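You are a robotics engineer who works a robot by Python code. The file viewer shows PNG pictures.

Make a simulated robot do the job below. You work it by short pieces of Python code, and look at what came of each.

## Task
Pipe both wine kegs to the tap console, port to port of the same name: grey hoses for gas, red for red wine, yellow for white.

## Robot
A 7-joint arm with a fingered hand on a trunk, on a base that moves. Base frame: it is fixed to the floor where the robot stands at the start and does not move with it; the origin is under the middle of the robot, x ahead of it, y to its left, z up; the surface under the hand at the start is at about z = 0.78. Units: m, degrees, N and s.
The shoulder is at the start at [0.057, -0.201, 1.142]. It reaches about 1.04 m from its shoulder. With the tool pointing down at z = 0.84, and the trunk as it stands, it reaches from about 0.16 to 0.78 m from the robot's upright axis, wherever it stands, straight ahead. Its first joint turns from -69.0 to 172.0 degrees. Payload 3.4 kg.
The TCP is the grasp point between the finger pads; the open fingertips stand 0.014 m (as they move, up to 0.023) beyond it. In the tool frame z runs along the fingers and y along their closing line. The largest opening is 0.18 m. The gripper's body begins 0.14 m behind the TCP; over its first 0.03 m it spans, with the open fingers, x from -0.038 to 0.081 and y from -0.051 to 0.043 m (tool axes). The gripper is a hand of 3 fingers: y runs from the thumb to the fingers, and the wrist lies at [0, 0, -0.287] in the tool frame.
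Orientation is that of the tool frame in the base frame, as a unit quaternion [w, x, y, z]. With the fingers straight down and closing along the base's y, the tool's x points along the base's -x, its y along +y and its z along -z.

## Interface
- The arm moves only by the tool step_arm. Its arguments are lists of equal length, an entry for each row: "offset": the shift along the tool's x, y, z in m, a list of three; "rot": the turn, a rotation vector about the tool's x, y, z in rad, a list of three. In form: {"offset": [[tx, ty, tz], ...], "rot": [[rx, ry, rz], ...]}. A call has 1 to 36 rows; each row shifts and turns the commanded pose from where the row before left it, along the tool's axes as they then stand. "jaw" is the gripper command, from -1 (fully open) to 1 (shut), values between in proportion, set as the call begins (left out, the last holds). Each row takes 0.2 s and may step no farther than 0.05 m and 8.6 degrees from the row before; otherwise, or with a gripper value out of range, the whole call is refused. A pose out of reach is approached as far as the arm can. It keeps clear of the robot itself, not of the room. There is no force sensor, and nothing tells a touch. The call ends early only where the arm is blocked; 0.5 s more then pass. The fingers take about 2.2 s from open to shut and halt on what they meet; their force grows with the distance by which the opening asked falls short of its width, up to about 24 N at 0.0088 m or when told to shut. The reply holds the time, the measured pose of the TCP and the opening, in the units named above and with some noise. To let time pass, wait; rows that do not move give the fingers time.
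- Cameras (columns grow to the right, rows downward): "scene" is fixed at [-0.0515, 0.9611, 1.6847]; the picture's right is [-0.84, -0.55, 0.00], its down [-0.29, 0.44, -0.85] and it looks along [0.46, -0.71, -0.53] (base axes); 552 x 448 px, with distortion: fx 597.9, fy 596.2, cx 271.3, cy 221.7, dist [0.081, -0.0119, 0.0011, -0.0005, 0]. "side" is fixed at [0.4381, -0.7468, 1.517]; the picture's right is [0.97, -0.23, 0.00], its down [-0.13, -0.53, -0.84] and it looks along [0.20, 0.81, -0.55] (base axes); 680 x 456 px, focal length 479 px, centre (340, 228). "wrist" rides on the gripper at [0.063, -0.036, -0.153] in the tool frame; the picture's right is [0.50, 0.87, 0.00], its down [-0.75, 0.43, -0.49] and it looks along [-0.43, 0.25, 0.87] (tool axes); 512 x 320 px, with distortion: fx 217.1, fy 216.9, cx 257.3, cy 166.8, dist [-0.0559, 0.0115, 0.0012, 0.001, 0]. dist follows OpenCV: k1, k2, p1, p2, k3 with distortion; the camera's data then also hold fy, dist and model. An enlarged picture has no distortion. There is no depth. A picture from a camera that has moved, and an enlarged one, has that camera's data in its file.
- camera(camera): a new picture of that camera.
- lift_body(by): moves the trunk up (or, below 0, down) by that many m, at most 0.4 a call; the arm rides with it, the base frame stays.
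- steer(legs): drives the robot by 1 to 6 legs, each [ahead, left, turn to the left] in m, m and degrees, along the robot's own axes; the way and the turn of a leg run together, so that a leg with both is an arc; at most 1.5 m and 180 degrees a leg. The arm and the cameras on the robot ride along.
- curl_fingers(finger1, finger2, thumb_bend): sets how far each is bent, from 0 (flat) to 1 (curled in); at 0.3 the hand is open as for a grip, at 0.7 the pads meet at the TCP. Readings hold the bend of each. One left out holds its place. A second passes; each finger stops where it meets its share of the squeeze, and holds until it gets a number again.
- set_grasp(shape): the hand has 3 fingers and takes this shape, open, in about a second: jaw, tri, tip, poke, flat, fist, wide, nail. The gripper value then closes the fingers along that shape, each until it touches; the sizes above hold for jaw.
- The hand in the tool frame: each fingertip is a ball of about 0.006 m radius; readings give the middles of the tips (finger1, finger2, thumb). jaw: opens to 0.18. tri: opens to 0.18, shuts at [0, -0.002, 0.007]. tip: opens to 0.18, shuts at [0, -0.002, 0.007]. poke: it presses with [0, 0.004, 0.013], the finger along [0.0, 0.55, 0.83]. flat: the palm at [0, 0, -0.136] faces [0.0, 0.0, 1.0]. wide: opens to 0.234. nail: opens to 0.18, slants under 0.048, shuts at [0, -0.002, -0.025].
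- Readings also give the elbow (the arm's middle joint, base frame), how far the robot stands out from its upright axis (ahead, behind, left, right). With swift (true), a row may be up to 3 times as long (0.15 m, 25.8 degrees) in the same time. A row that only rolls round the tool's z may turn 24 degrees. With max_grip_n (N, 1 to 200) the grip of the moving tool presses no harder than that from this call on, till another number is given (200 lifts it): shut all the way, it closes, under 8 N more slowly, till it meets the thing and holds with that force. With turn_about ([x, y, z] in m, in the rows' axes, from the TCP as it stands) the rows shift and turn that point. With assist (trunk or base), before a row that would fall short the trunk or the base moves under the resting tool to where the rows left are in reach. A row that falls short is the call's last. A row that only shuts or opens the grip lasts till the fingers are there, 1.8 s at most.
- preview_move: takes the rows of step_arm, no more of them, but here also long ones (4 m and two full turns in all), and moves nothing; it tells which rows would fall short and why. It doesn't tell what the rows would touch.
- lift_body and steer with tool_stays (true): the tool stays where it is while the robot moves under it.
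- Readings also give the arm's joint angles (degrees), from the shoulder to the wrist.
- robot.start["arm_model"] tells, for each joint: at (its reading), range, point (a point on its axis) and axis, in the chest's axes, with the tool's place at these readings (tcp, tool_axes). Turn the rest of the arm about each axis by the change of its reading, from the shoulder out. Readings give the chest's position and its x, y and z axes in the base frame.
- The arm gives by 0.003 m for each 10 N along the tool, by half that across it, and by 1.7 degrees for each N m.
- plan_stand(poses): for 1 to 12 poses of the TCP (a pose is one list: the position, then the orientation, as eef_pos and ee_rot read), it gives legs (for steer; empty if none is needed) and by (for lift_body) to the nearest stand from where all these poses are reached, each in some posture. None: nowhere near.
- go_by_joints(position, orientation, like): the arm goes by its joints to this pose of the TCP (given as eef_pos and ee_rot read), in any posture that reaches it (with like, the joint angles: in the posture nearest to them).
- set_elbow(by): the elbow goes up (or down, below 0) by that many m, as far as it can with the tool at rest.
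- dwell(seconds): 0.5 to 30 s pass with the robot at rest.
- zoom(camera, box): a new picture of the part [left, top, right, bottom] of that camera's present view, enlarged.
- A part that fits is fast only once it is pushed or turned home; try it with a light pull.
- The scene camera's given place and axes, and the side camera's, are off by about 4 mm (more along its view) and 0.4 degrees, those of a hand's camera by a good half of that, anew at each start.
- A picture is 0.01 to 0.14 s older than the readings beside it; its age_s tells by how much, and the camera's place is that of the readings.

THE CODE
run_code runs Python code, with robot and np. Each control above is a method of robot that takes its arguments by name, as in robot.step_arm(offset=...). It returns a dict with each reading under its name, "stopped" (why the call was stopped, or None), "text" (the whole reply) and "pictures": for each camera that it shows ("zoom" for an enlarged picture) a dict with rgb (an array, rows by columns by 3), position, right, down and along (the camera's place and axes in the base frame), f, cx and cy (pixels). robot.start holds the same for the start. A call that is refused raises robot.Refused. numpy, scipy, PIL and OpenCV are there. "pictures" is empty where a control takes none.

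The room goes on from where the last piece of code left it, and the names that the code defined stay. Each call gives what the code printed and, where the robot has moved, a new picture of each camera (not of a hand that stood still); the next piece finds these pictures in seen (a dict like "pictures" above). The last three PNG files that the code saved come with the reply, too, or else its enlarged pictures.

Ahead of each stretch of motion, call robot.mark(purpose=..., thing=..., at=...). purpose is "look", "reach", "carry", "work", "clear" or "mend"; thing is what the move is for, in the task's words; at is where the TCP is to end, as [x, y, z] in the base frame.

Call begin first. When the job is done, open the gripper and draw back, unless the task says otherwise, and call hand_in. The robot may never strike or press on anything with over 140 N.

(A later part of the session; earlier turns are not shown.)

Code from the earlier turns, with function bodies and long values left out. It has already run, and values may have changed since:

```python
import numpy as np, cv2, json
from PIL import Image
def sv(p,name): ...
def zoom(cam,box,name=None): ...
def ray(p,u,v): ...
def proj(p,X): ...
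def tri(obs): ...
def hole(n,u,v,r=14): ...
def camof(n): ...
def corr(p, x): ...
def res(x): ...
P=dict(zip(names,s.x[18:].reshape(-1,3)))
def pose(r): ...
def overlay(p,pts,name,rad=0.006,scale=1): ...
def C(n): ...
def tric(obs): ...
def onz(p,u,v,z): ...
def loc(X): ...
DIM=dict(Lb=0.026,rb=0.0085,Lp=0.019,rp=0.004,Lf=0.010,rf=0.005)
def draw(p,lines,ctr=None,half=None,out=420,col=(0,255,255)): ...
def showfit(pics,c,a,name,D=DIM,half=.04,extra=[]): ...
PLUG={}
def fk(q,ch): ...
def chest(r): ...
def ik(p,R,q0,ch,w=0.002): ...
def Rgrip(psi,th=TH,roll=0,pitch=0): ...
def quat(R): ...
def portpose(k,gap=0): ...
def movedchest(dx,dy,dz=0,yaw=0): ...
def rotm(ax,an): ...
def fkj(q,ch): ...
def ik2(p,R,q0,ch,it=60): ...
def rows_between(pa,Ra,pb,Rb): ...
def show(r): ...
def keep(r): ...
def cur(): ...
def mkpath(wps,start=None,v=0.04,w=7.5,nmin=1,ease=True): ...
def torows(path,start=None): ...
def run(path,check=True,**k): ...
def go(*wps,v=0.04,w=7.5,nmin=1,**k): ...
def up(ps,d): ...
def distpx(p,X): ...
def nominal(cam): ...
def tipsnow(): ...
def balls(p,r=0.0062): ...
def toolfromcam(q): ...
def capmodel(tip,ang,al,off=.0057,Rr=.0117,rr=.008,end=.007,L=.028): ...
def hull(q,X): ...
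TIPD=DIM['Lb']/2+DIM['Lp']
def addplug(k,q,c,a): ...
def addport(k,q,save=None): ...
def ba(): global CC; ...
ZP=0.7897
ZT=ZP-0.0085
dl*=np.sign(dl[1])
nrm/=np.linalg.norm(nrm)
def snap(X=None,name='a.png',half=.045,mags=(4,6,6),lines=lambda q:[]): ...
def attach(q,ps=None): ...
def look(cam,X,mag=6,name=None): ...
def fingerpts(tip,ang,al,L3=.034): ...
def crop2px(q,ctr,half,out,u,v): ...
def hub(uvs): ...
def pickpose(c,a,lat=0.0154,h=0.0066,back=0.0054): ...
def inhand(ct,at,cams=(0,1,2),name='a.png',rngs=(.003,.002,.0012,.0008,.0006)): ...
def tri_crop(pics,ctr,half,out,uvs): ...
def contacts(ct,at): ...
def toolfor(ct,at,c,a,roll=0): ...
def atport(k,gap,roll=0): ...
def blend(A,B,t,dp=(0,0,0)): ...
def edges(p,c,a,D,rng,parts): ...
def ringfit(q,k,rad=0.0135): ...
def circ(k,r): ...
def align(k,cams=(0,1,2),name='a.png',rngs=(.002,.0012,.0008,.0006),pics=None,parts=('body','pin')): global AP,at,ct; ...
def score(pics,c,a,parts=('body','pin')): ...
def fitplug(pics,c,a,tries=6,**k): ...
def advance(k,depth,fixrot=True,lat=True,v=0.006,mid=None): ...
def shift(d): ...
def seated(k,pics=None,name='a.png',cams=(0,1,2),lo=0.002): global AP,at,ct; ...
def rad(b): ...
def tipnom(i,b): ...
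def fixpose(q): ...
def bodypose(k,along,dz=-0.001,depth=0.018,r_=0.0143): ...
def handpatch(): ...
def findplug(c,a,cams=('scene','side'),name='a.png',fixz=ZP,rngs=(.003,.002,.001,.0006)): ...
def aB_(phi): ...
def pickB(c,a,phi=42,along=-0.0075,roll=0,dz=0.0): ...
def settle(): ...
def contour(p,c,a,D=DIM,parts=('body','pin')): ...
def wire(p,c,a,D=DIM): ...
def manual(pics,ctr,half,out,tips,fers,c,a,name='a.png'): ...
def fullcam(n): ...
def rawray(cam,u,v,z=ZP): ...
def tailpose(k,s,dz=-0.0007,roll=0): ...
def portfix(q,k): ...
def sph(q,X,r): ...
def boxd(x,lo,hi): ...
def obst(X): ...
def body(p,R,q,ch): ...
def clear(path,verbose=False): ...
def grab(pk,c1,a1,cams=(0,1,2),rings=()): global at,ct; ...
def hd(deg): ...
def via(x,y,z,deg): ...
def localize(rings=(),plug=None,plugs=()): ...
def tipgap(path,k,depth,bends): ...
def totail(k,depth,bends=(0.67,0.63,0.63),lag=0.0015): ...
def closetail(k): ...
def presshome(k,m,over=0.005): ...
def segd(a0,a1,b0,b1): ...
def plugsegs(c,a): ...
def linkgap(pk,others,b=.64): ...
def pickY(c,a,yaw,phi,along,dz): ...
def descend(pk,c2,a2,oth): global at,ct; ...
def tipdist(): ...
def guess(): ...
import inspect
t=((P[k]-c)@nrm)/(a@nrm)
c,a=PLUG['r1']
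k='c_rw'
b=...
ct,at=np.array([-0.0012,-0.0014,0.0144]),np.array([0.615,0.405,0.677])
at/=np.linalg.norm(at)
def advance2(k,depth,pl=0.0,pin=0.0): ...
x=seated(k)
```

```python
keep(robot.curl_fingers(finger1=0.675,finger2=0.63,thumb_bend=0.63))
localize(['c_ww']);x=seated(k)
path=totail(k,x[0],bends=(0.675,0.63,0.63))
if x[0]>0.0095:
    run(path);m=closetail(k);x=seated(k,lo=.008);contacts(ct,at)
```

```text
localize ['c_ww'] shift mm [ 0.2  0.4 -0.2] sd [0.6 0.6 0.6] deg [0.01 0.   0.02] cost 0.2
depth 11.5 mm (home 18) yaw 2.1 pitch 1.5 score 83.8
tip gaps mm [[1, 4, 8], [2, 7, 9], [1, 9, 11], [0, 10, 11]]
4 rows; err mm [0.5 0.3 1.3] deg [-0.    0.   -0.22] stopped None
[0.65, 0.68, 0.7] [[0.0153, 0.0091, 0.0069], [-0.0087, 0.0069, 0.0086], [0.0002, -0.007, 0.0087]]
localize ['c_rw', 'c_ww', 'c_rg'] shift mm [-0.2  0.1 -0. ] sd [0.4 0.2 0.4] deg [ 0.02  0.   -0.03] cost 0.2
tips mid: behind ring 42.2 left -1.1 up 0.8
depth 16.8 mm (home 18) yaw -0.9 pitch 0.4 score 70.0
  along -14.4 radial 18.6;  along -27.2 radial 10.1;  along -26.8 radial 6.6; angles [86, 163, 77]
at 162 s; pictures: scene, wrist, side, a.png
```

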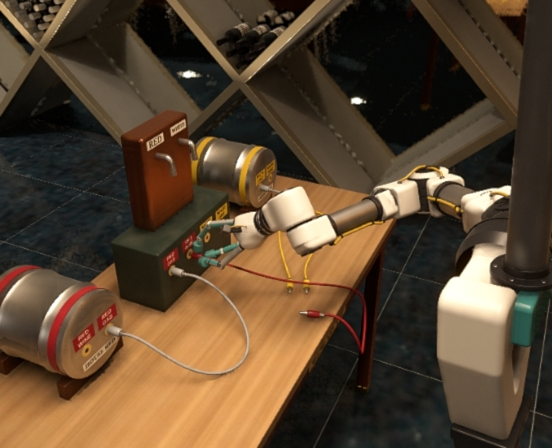

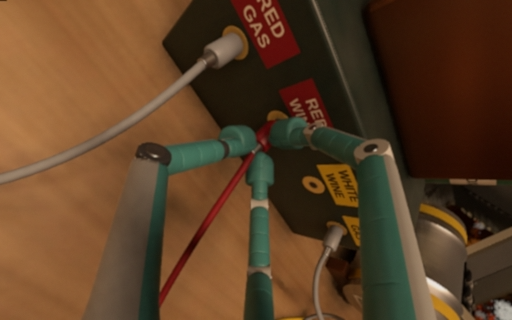

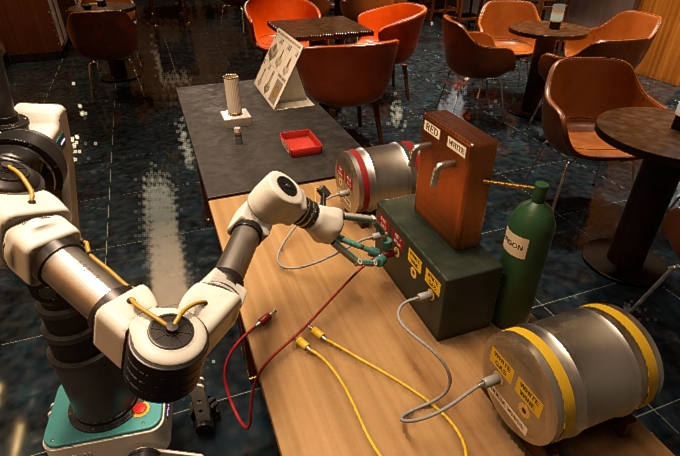

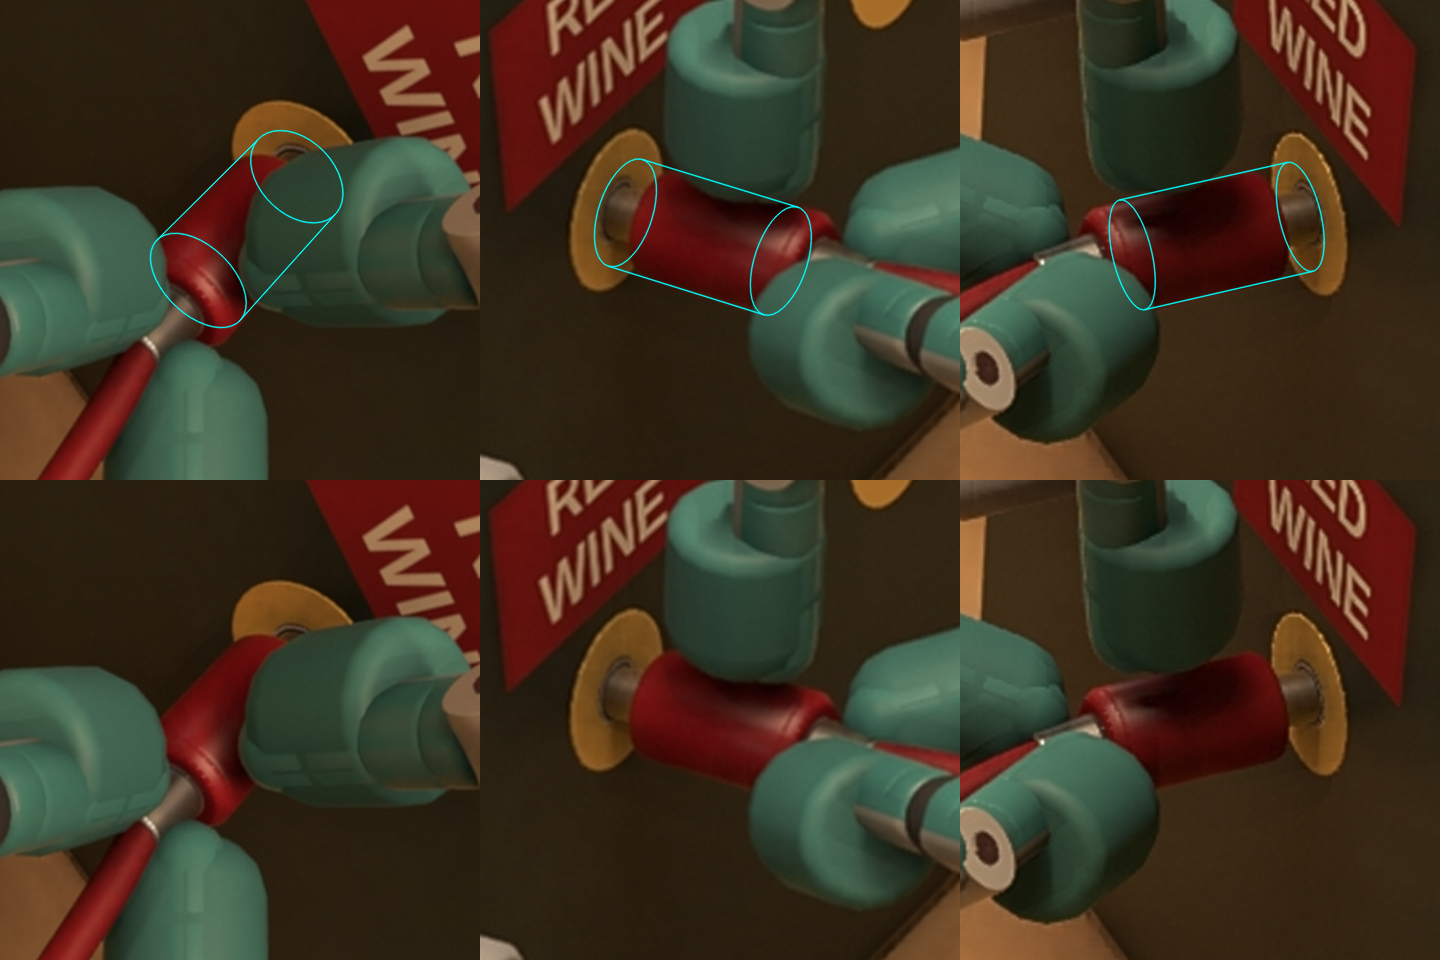

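```python
def seatedr(k,lo,hi,cams=(0,1,2),name='a.png',pics=None):
    global ct,at,AP
    mid=P[k]-nrm*.018
    pics=pics or [portfix(look(n,mid,m),k) for n,m in zip(('wrist','scene','side'),(3.6,6,6))];AP=pics
    use=[pics[i] for i in cams]
    for q in use: edges(q,mid,nrm,DIM,.001,('body',))
    def mk(x):
        a=nrm+dl*x[1]+np.array([0,0,x[2]]);a/=np.linalg.norm(a);return P[k]+a*(x[0]-TIPD),a
    cand=sorted([(-score(use,*mk((d,y,z)),('body',)),d,y,z) for d in np.arange(lo,hi+1e-6,.0005) for y in(-.06,-.03,0,.03,.06) for z in(-.06,-.03,0,.03,.06)])
    from scipy.optimize import minimize
    best=min((minimize(lambda x:-score(use,*mk((np.clip(x[0]*.02,lo,hi),x[1],x[2])),('body',)),[d/.02,y,z],method='Nelder-Mead',options=dict(maxfev=70,initial_simplex=np.array([d/.02,y,z])+np.vstack([np.zeros(3),np.eye(3)*.015]))) for _,d,y,z in cand[:3]),key=lambda s:s.fun)
    x=best.x*[.02,1,1];x[0]=np.clip(x[0],lo,hi);c,a=mk(x);p,R=cur();ct,at=R.T@(c-p),R.T@a
    print('depth %.1f mm (home 18) yaw %.1f pitch %.1f score %.1f'%(x[0]*1000,np.degrees(x[1]),np.degrees(x[2]),-best.fun))
    Image.fromarray(np.vstack([np.hstack([draw(q,L(q),mid,.036,480) for q in pics]) for L in(lambda q:wire(q,c,a)[:4]+balls(q,.006),lambda q:[])])).save(name)
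    return x
x=seatedr(k,.010,.013,pics=AP);contacts(ct,at)
```

```text
depth 11.5 mm (home 18) yaw -0.6 pitch 1.7 score 70.7
  along -8.6 radial 19.2;  along -21.9 radial 10.0;  along -21.4 radial 7.0; angles [81, 151, 70]
at 162 s; pictures: a.png
```

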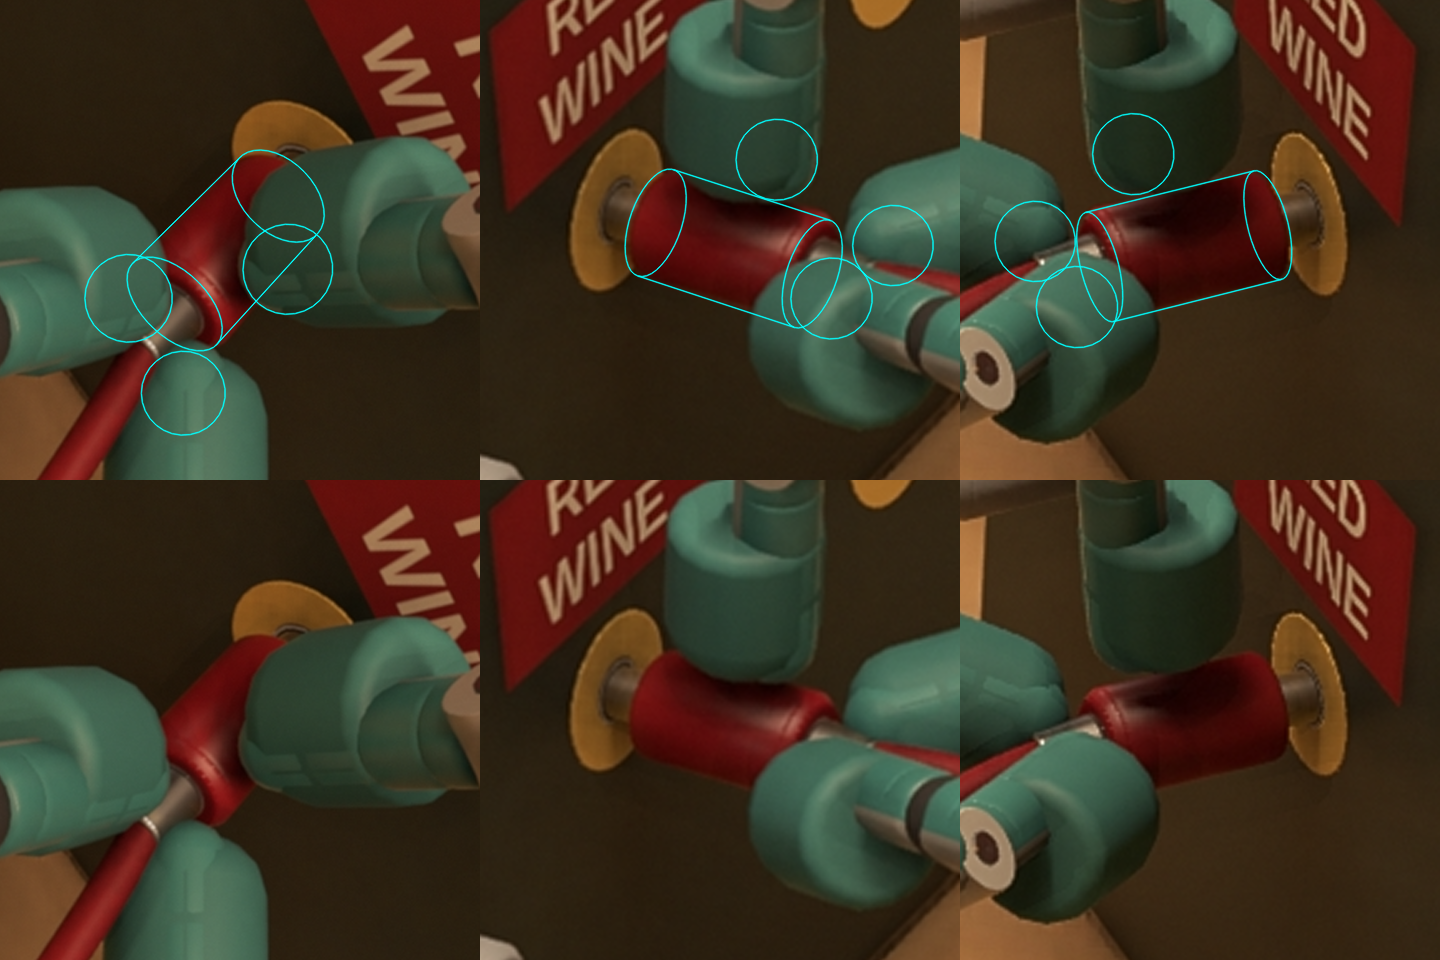

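```python
r=go(shift(nrm*0.004+dl*0.001+[0,0,-0.0018]),v=0.003);tipdist()
localize([k,'c_ww']);T=tipsnow();m=(T[1]+T[2])/2-P[k];print('tips mid: behind ring %.1f left %.1f up %.1f'%(-m@nrm*1000,m@dl*1000,m[2]*1000))
x=seatedr(k,.010,.014);contacts(ct,at)
```

```text
2 rows; err mm [-2.8 -1.1  1. ] deg [-0.02 -0.    0.03] stopped None
bend [0.65, 0.68, 0.7] tips [[0.0153, 0.0091, 0.0069], [-0.0087, 0.0069, 0.0086], [-0.0003, -0.0077, 0.0071]] tip distance 16.9
localize ['c_rw', 'c_ww'] shift mm [-0.   0.2 -0.4] sd [0.5 0.4 0.5] deg [0.01 0.01 0.02] cost 0.2
tips mid: behind ring 41.8 left -0.3 up 0.4
depth 12.4 mm (home 18) yaw 0.7 pitch 2.6 score 68.0
  along -8.0 radial 19.1;  along -21.8 radial 8.5;  along -22.6 radial 9.1; angles [82, 149, 67]
at 163 s; pictures: scene, wrist, side, a.png
```

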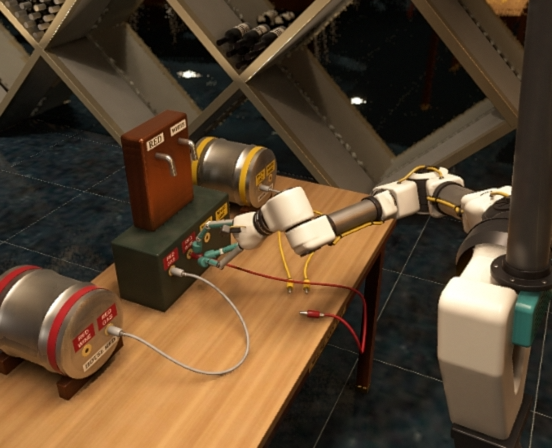

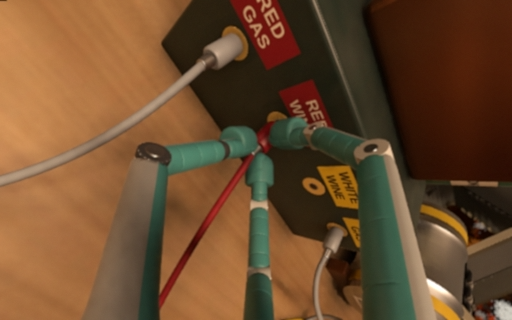

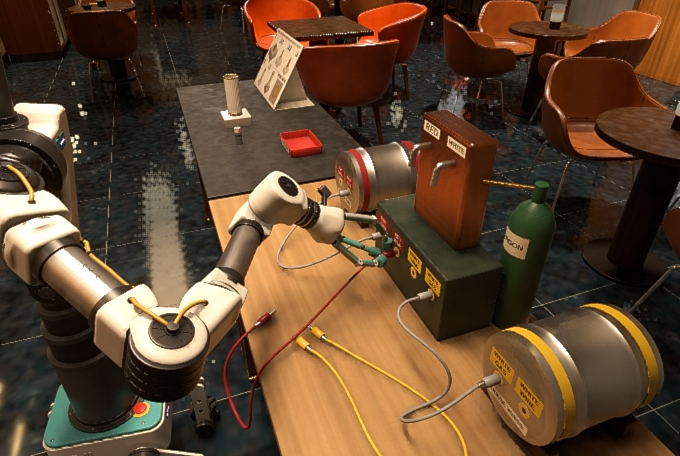

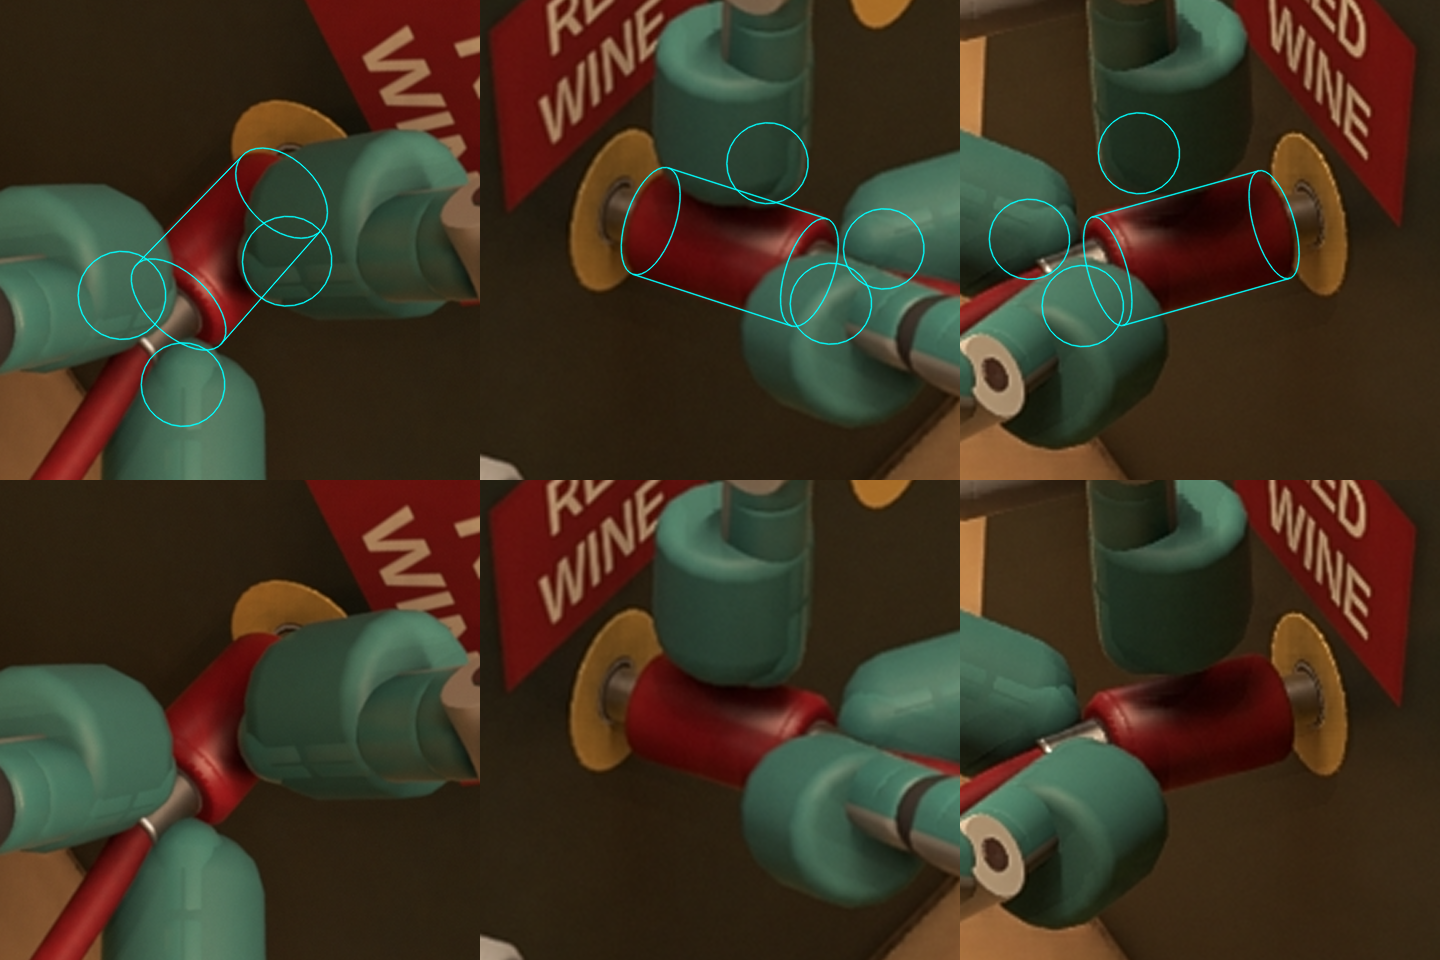

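```python
d=-m@nrm-0.0322+0.0027
r=go(shift(nrm*d+[0,0,0.0002]),v=0.004,max_grip_n=200);tipdist()
localize(['c_ww']);x=seatedr(k,.012,.0192);contacts(ct,at)
```

```text
5 rows; err mm [-1.8  0.9  0.3] deg [-0.1   0.33 -0.08] stopped None
bend [0.65, 0.67, 0.71] tips [[0.0153, 0.0091, 0.0069], [-0.009, 0.0093, 0.0079], [-0.0006, -0.0044, 0.0059]] tip distance 16.2
localize ['c_ww'] shift mm [-0.1  0.2 -0.3] sd [0.6 0.6 0.6] deg [ 0.01  0.01 -0.  ] cost 0.1
depth 18.1 mm (home 18) yaw 0.5 pitch 3.4 score 57.3
  along -2.7 radial 19.3;  along -16.6 radial 9.7;  along -17.5 radial 8.6; angles [79, 125, 46]
at 164 s; pictures: scene, wrist, side, a.png
```

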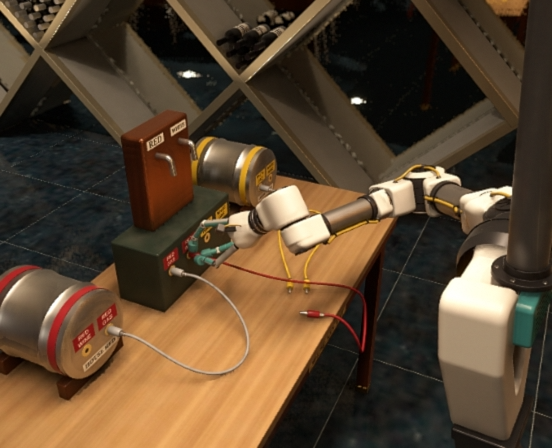

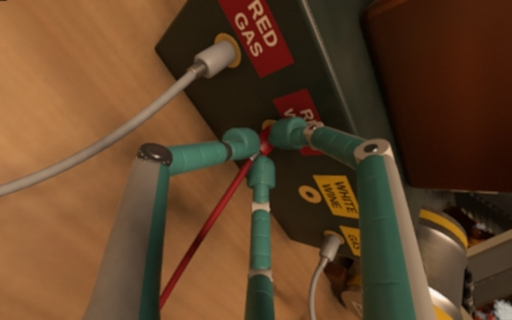

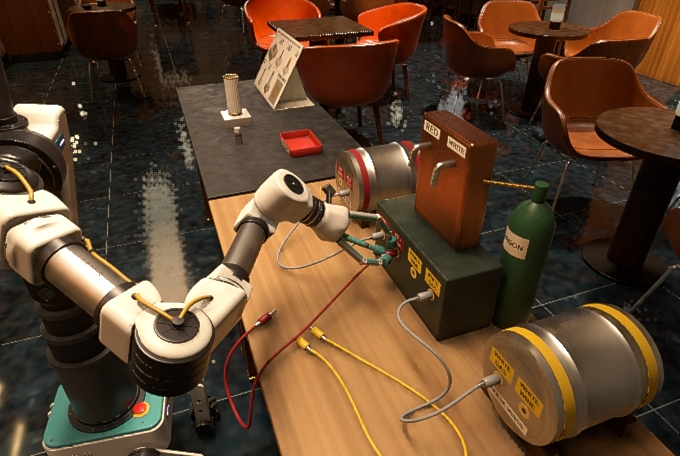

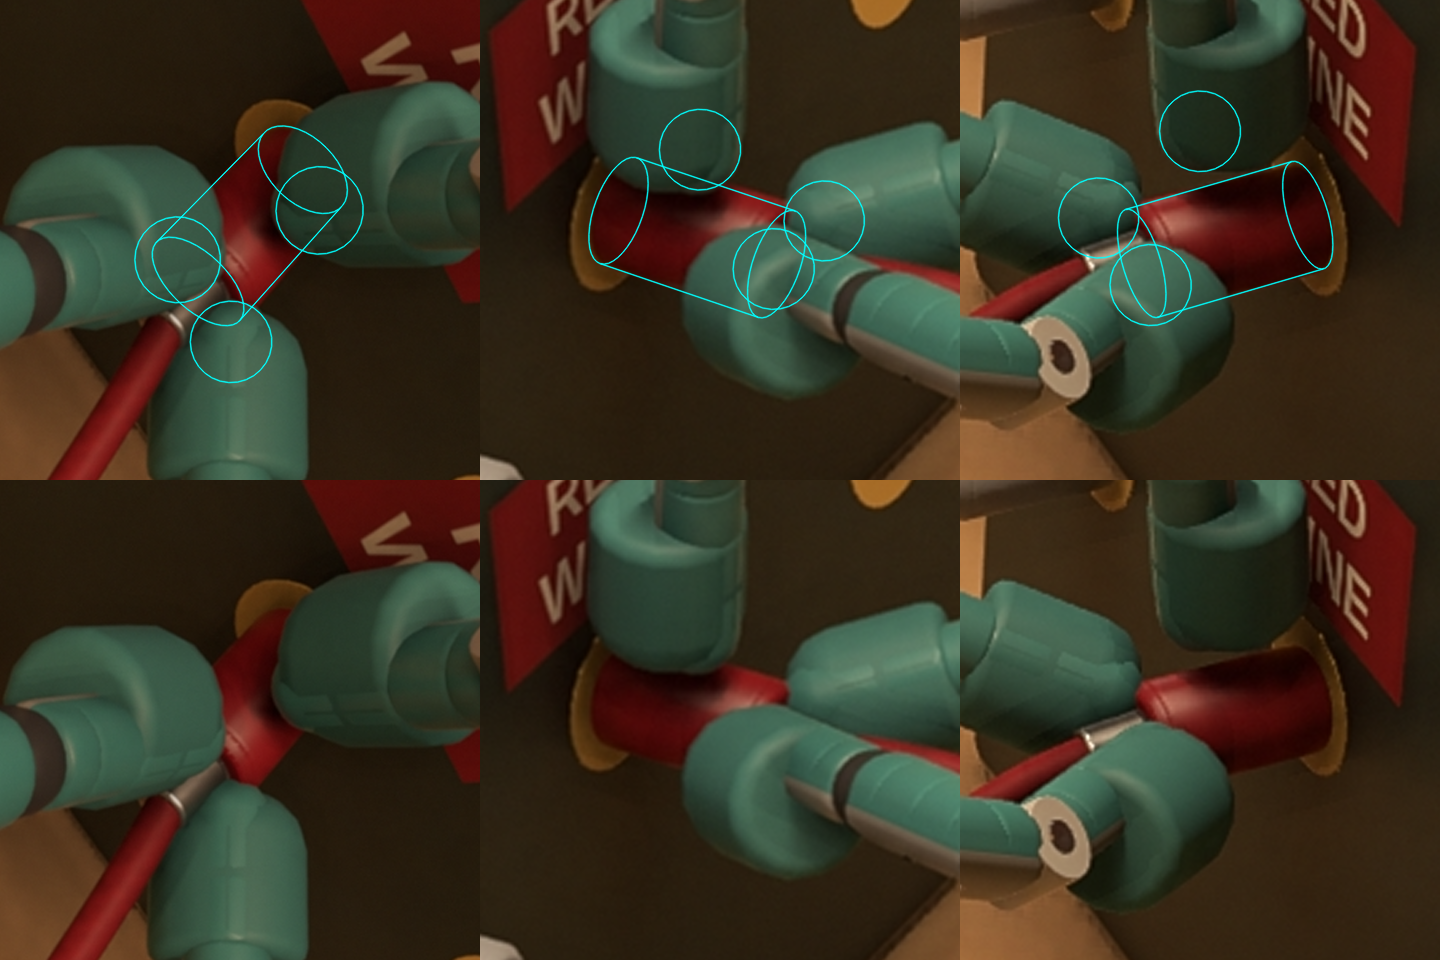

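```python
go(shift(-nrm*0.0105),v=0.005);tipdist()
localize(['c_ww']);x=seatedr(k,.013,.0192,name='b.png');contacts(ct,at)
robot.mark(purpose='clear',thing='red wine hose plug at console RED WINE',at=[float(v) for v in cur()[0]])
keep(robot.curl_fingers(finger1=0.65,finger2=0.635,thumb_bend=0.635))
localize(['c_ww']);x=seatedr(k,.013,.0192)
```

```text
4 rows; err mm [ 7.4 -5.5 -0.2] deg [-0.12 -0.76 -0.37] stopped None
bend [0.65, 0.71, 0.67] tips [[0.0153, 0.0091, 0.0069], [-0.0041, -0.0004, 0.0069], [-0.0006, -0.0157, 0.0081]] tip distance 15.7
localize ['c_ww'] shift mm [ 0.2 -0.3  0.4] sd [0.6 0.6 0.6] deg [-0.02 -0.01 -0.  ] cost 0.2
depth 18.4 mm (home 18) yaw -4.5 pitch 4.1 score 71.8
  along -6.6 radial 20.6;  along -21.4 radial 8.9;  along -24.7 radial 7.0; angles [46, 149, 104]
localize ['c_ww'] shift mm [0.4 0.4 0.1] sd [0.6 0.6 0.6] deg [-0.   -0.    0.04] cost 0.3
depth 18.0 mm (home 18) yaw -1.5 pitch 2.2 score 92.3
at 167 s; pictures: scene, wrist, side, b.png, a.png
```

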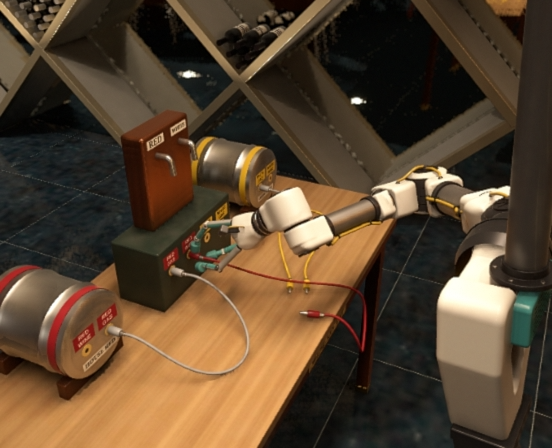

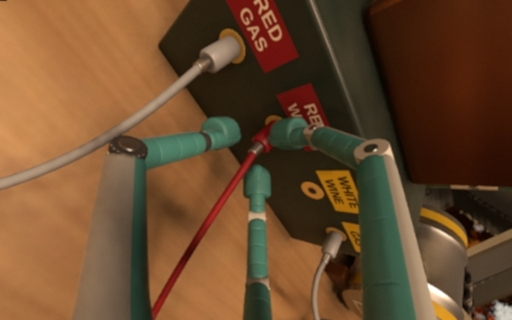

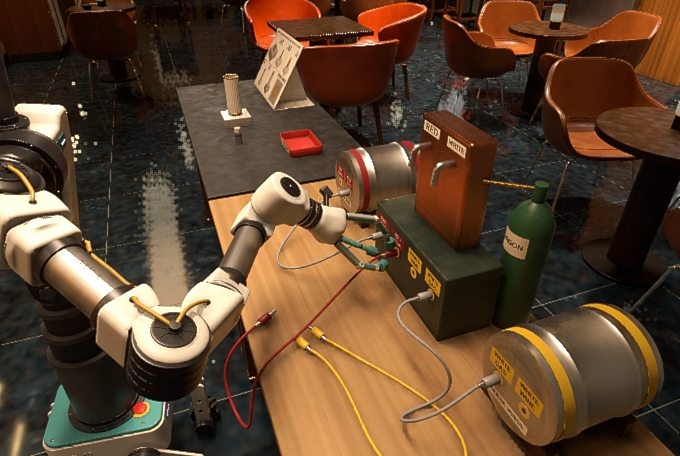

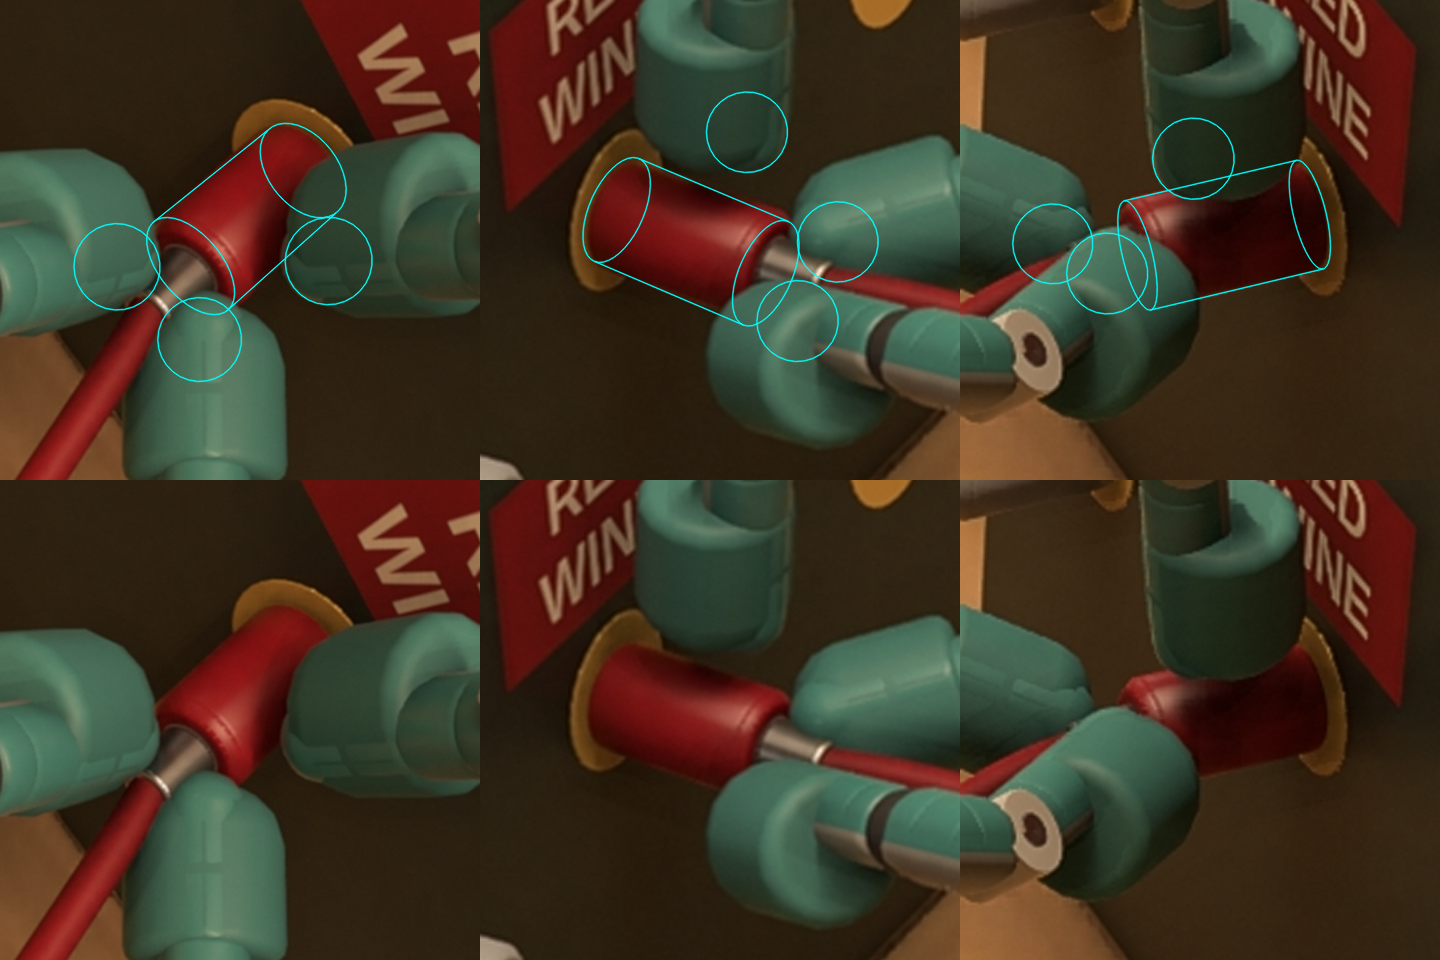

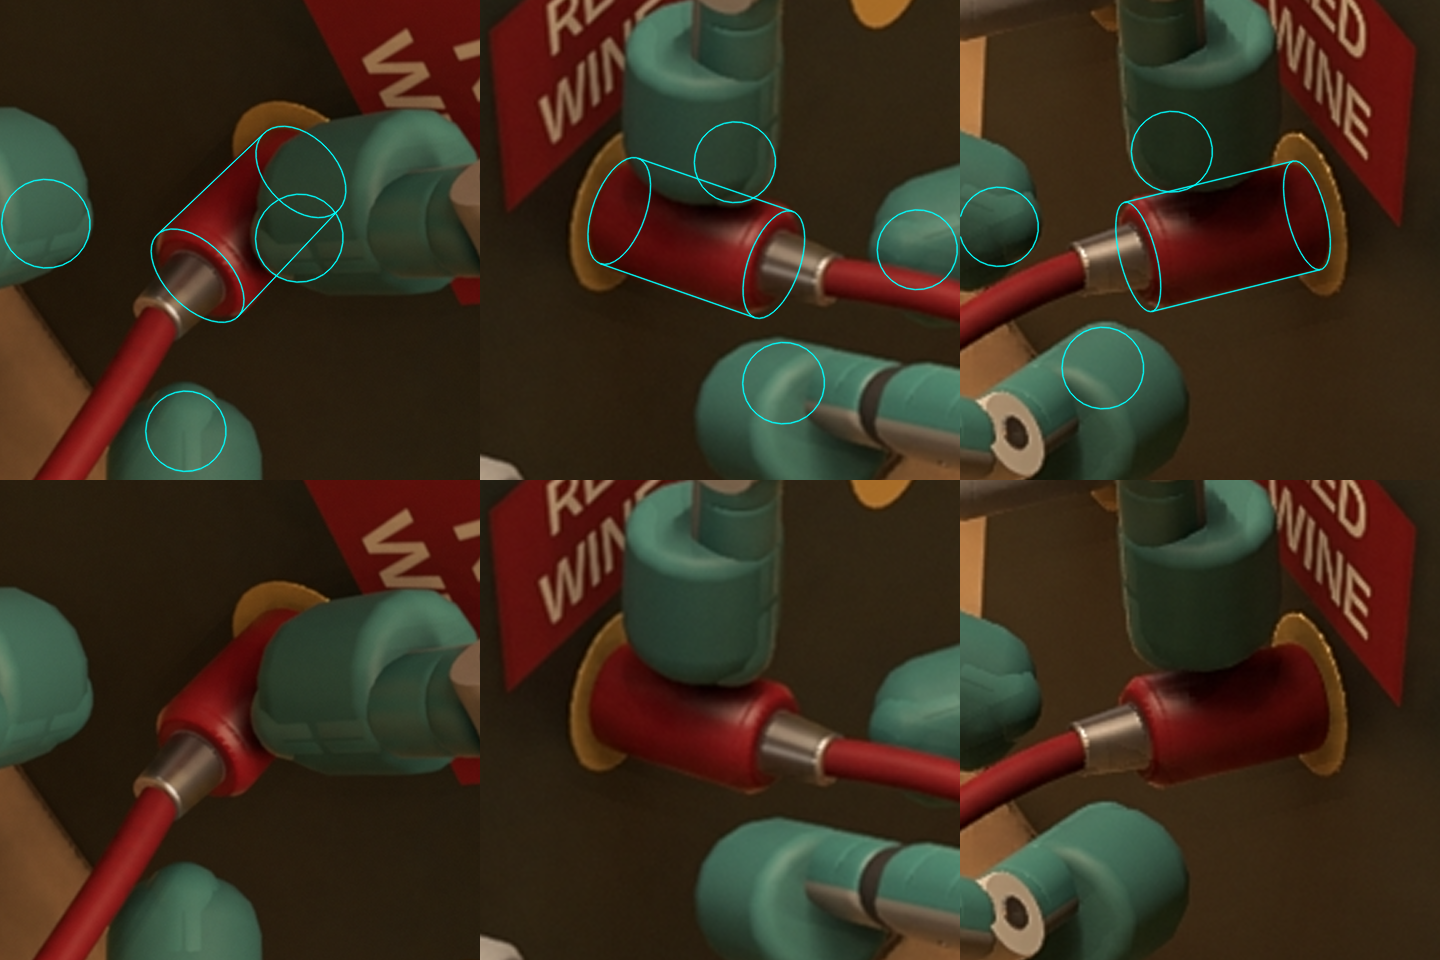

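```python
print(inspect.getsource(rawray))
def ontable(cam,u,v,z=ZP):
    o,d=rawray(cam,u,v);return o+d*(z-o[2])/d[2]
b=(ontable('scene',313.5,314.5)+ontable('side',263.5,320))/2;t=(ontable('scene',301,312)+ontable('side',275,311))/2
print(ontable('scene',313.5,314.5),ontable('side',263.5,320),ontable('scene',301,312),ontable('side',275,311))
a=(t-b)/np.linalg.norm(t-b)
PLUG['r2']=findplug(b,a,rngs=(.005,.003,.002,.001,.0006))
print('edge d',loc(PLUG['r2'][0]))
for n in('y1','y2'):
    PLUG[n]=findplug(*PLUG[n],name='b.png' if n=='y1' else 'c.png')
```

```text
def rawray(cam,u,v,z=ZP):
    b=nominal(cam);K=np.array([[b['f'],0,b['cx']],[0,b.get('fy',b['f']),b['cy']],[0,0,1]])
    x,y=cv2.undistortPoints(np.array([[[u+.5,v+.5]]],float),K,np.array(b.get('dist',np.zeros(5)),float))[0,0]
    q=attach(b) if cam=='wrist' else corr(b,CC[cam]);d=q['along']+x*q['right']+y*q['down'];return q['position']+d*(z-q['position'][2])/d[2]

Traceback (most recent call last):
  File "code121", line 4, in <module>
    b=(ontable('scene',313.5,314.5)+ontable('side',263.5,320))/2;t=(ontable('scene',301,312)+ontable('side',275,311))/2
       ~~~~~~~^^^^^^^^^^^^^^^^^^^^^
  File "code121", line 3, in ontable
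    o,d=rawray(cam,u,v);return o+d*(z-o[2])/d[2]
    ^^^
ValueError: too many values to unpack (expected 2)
at 167 s; pictures: none, as the robot has not moved
```

```python
ontable=rawray
b=(ontable('scene',313.5,314.5)+ontable('side',263.5,320))/2;t=(ontable('scene',301,312)+ontable('side',275,311))/2
print(ontable('scene',313.5,314.5),ontable('side',263.5,320),ontable('scene',301,312),ontable('side',275,311))
a=(t-b)/np.linalg.norm(t-b)
PLUG['r2']=findplug(b,a,rngs=(.005,.003,.002,.001,.0006))
print('edge d',loc(PLUG['r2'][0]))
for n in('y1','y2'):
    PLUG[n]=findplug(*PLUG[n],name='b.png')
X=PLUG['r2'][0]-PLUG['r2'][1]*.06
Image.fromarray(np.hstack([look(c,X,3)['rgb'][:448,:552] if c=='scene' else look(c,X,3)['rgb'][:448] for c in('scene','side')])).resize((1848,672),Image.LANCZOS).save('c.png')
```

```text
[0.4518 0.0204 0.7897] [0.4522 0.0178 0.7897] [0.4804 0.0285 0.7897] [0.4794 0.0398 0.7897]
plug [0.4537 0.02   0.7909] moved [1.7 0.9 1.2] heading 28.4 pitch 4.1 res 0.18 [63, 53]
edge d [-0.3164  0.0231  0.7909]
plug [ 0.5574 -0.0462  0.7896] moved [ 0.1 -0.1 -0.1] heading 120.4 pitch -0.1 res 0.083 [60, 63]
plug [ 0.5223 -0.067   0.7896] moved [ 0.1  0.  -0.1] heading 120.8 pitch -0.0 res 0.085 [60, 54]
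at 167 s; pictures: a.png, b.png, c.png
```

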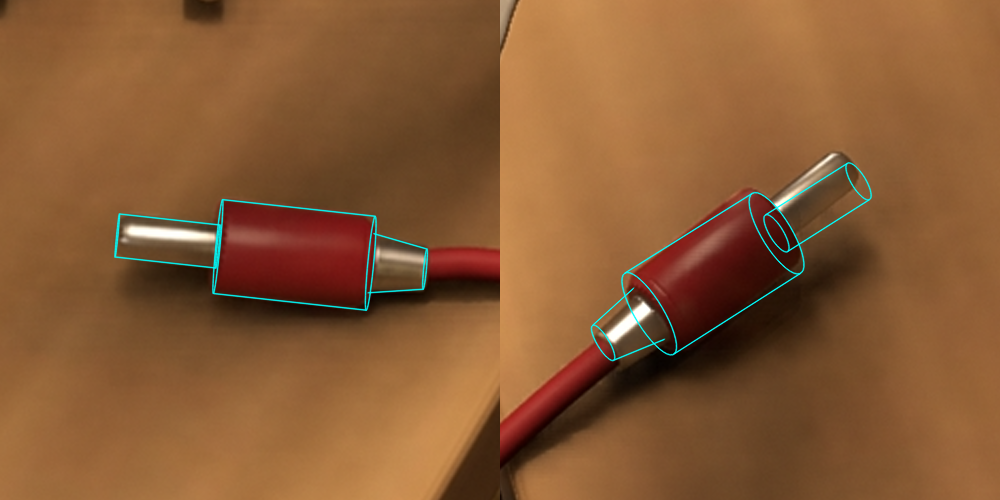

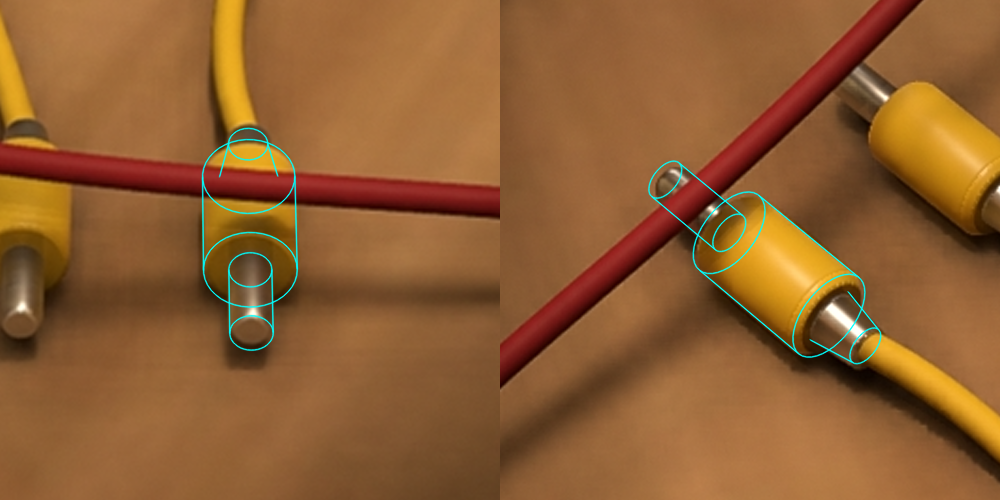

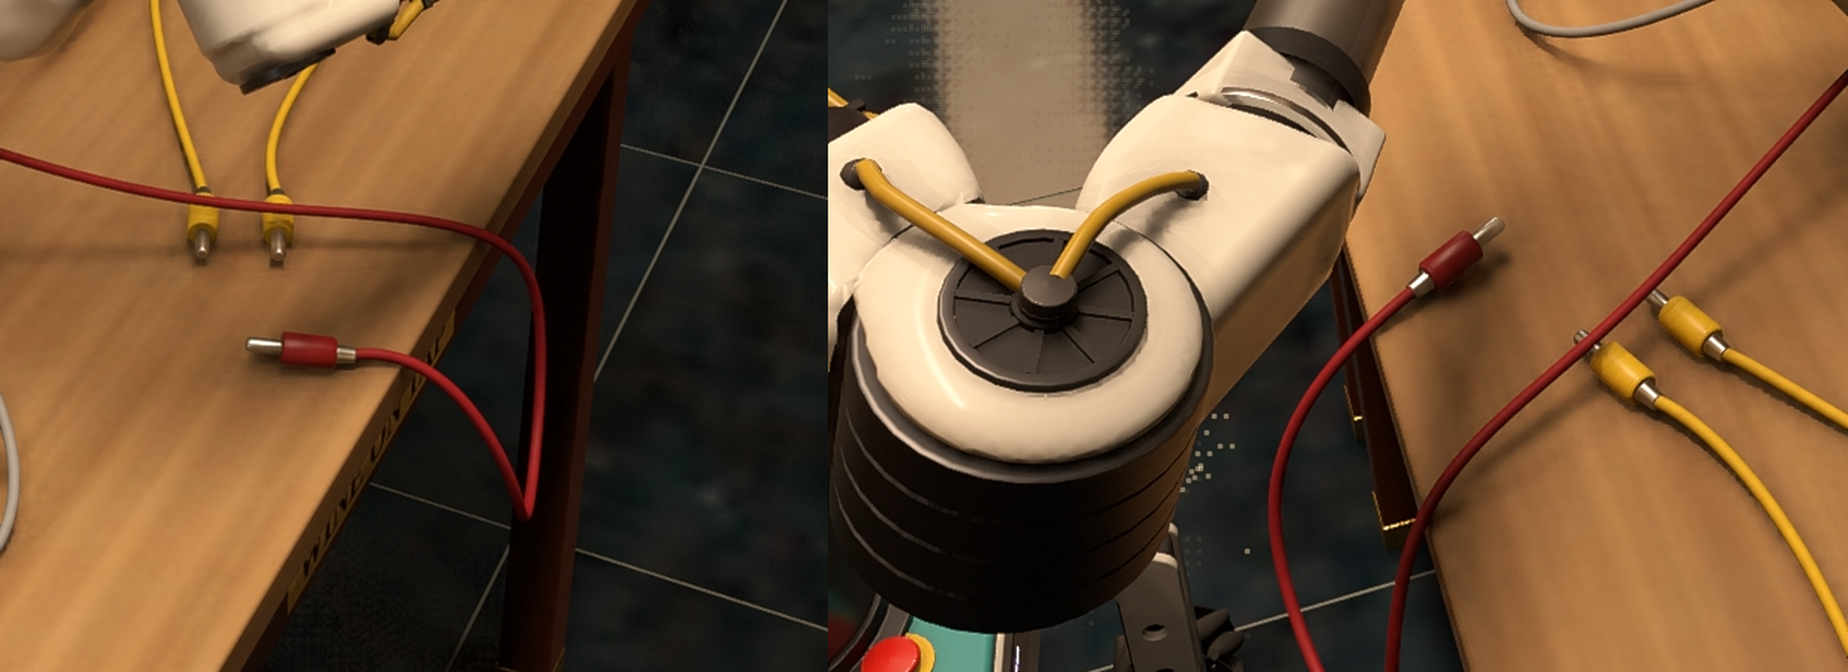

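```python
c,a=PLUG['r2'];pics=[look(n,c+a*.008,6) for n in('scene','side')]
ctr=c+a*.008
Image.fromarray(np.hstack([draw(q,[],ctr,.045,500) for q in pics])).save('b.png')
best=None
for dz in(.002,.005,.008):
  for pt in(.1,.2,.3):
    a0=hd(33)*np.cos(pt)+[0,0,np.sin(pt)]
    o=fitplug(pics,np.array([.453,.02,ZP+dz]),a0,tries=2,rngs=(.004,.003,.002,.001,.0006));s=score(pics,o[0],o[1],('body','pin'))
    if best is None or s>best[0]: best=(s,o)
c,a,_,e,n=best[1];print(best[0],c,'heading',np.degrees(np.arctan2(a[1],a[0])),'pitch',np.degrees(np.arcsin(a[2])),e,n)
Image.fromarray(np.hstack([draw(q,wire(q,c,a),ctr,.045,700) for q in pics])).save('a.png')
print('rear edge low point over table',1000*((c-a*.0138)[2]-.0084*np.sqrt(1-a[2]**2)-ZT),'tail',1000*((c-a*.024)[2]-ZT))
```

```text
111.17984 [0.4538 0.0203 0.7911] heading 32.44025826472936 pitch 7.698516088201921 0.09260722426419302 [63, 63]
rear edge low point over table -0.274244721893524 tail 6.683646000501531
at 167 s; pictures: b.png, a.png
```

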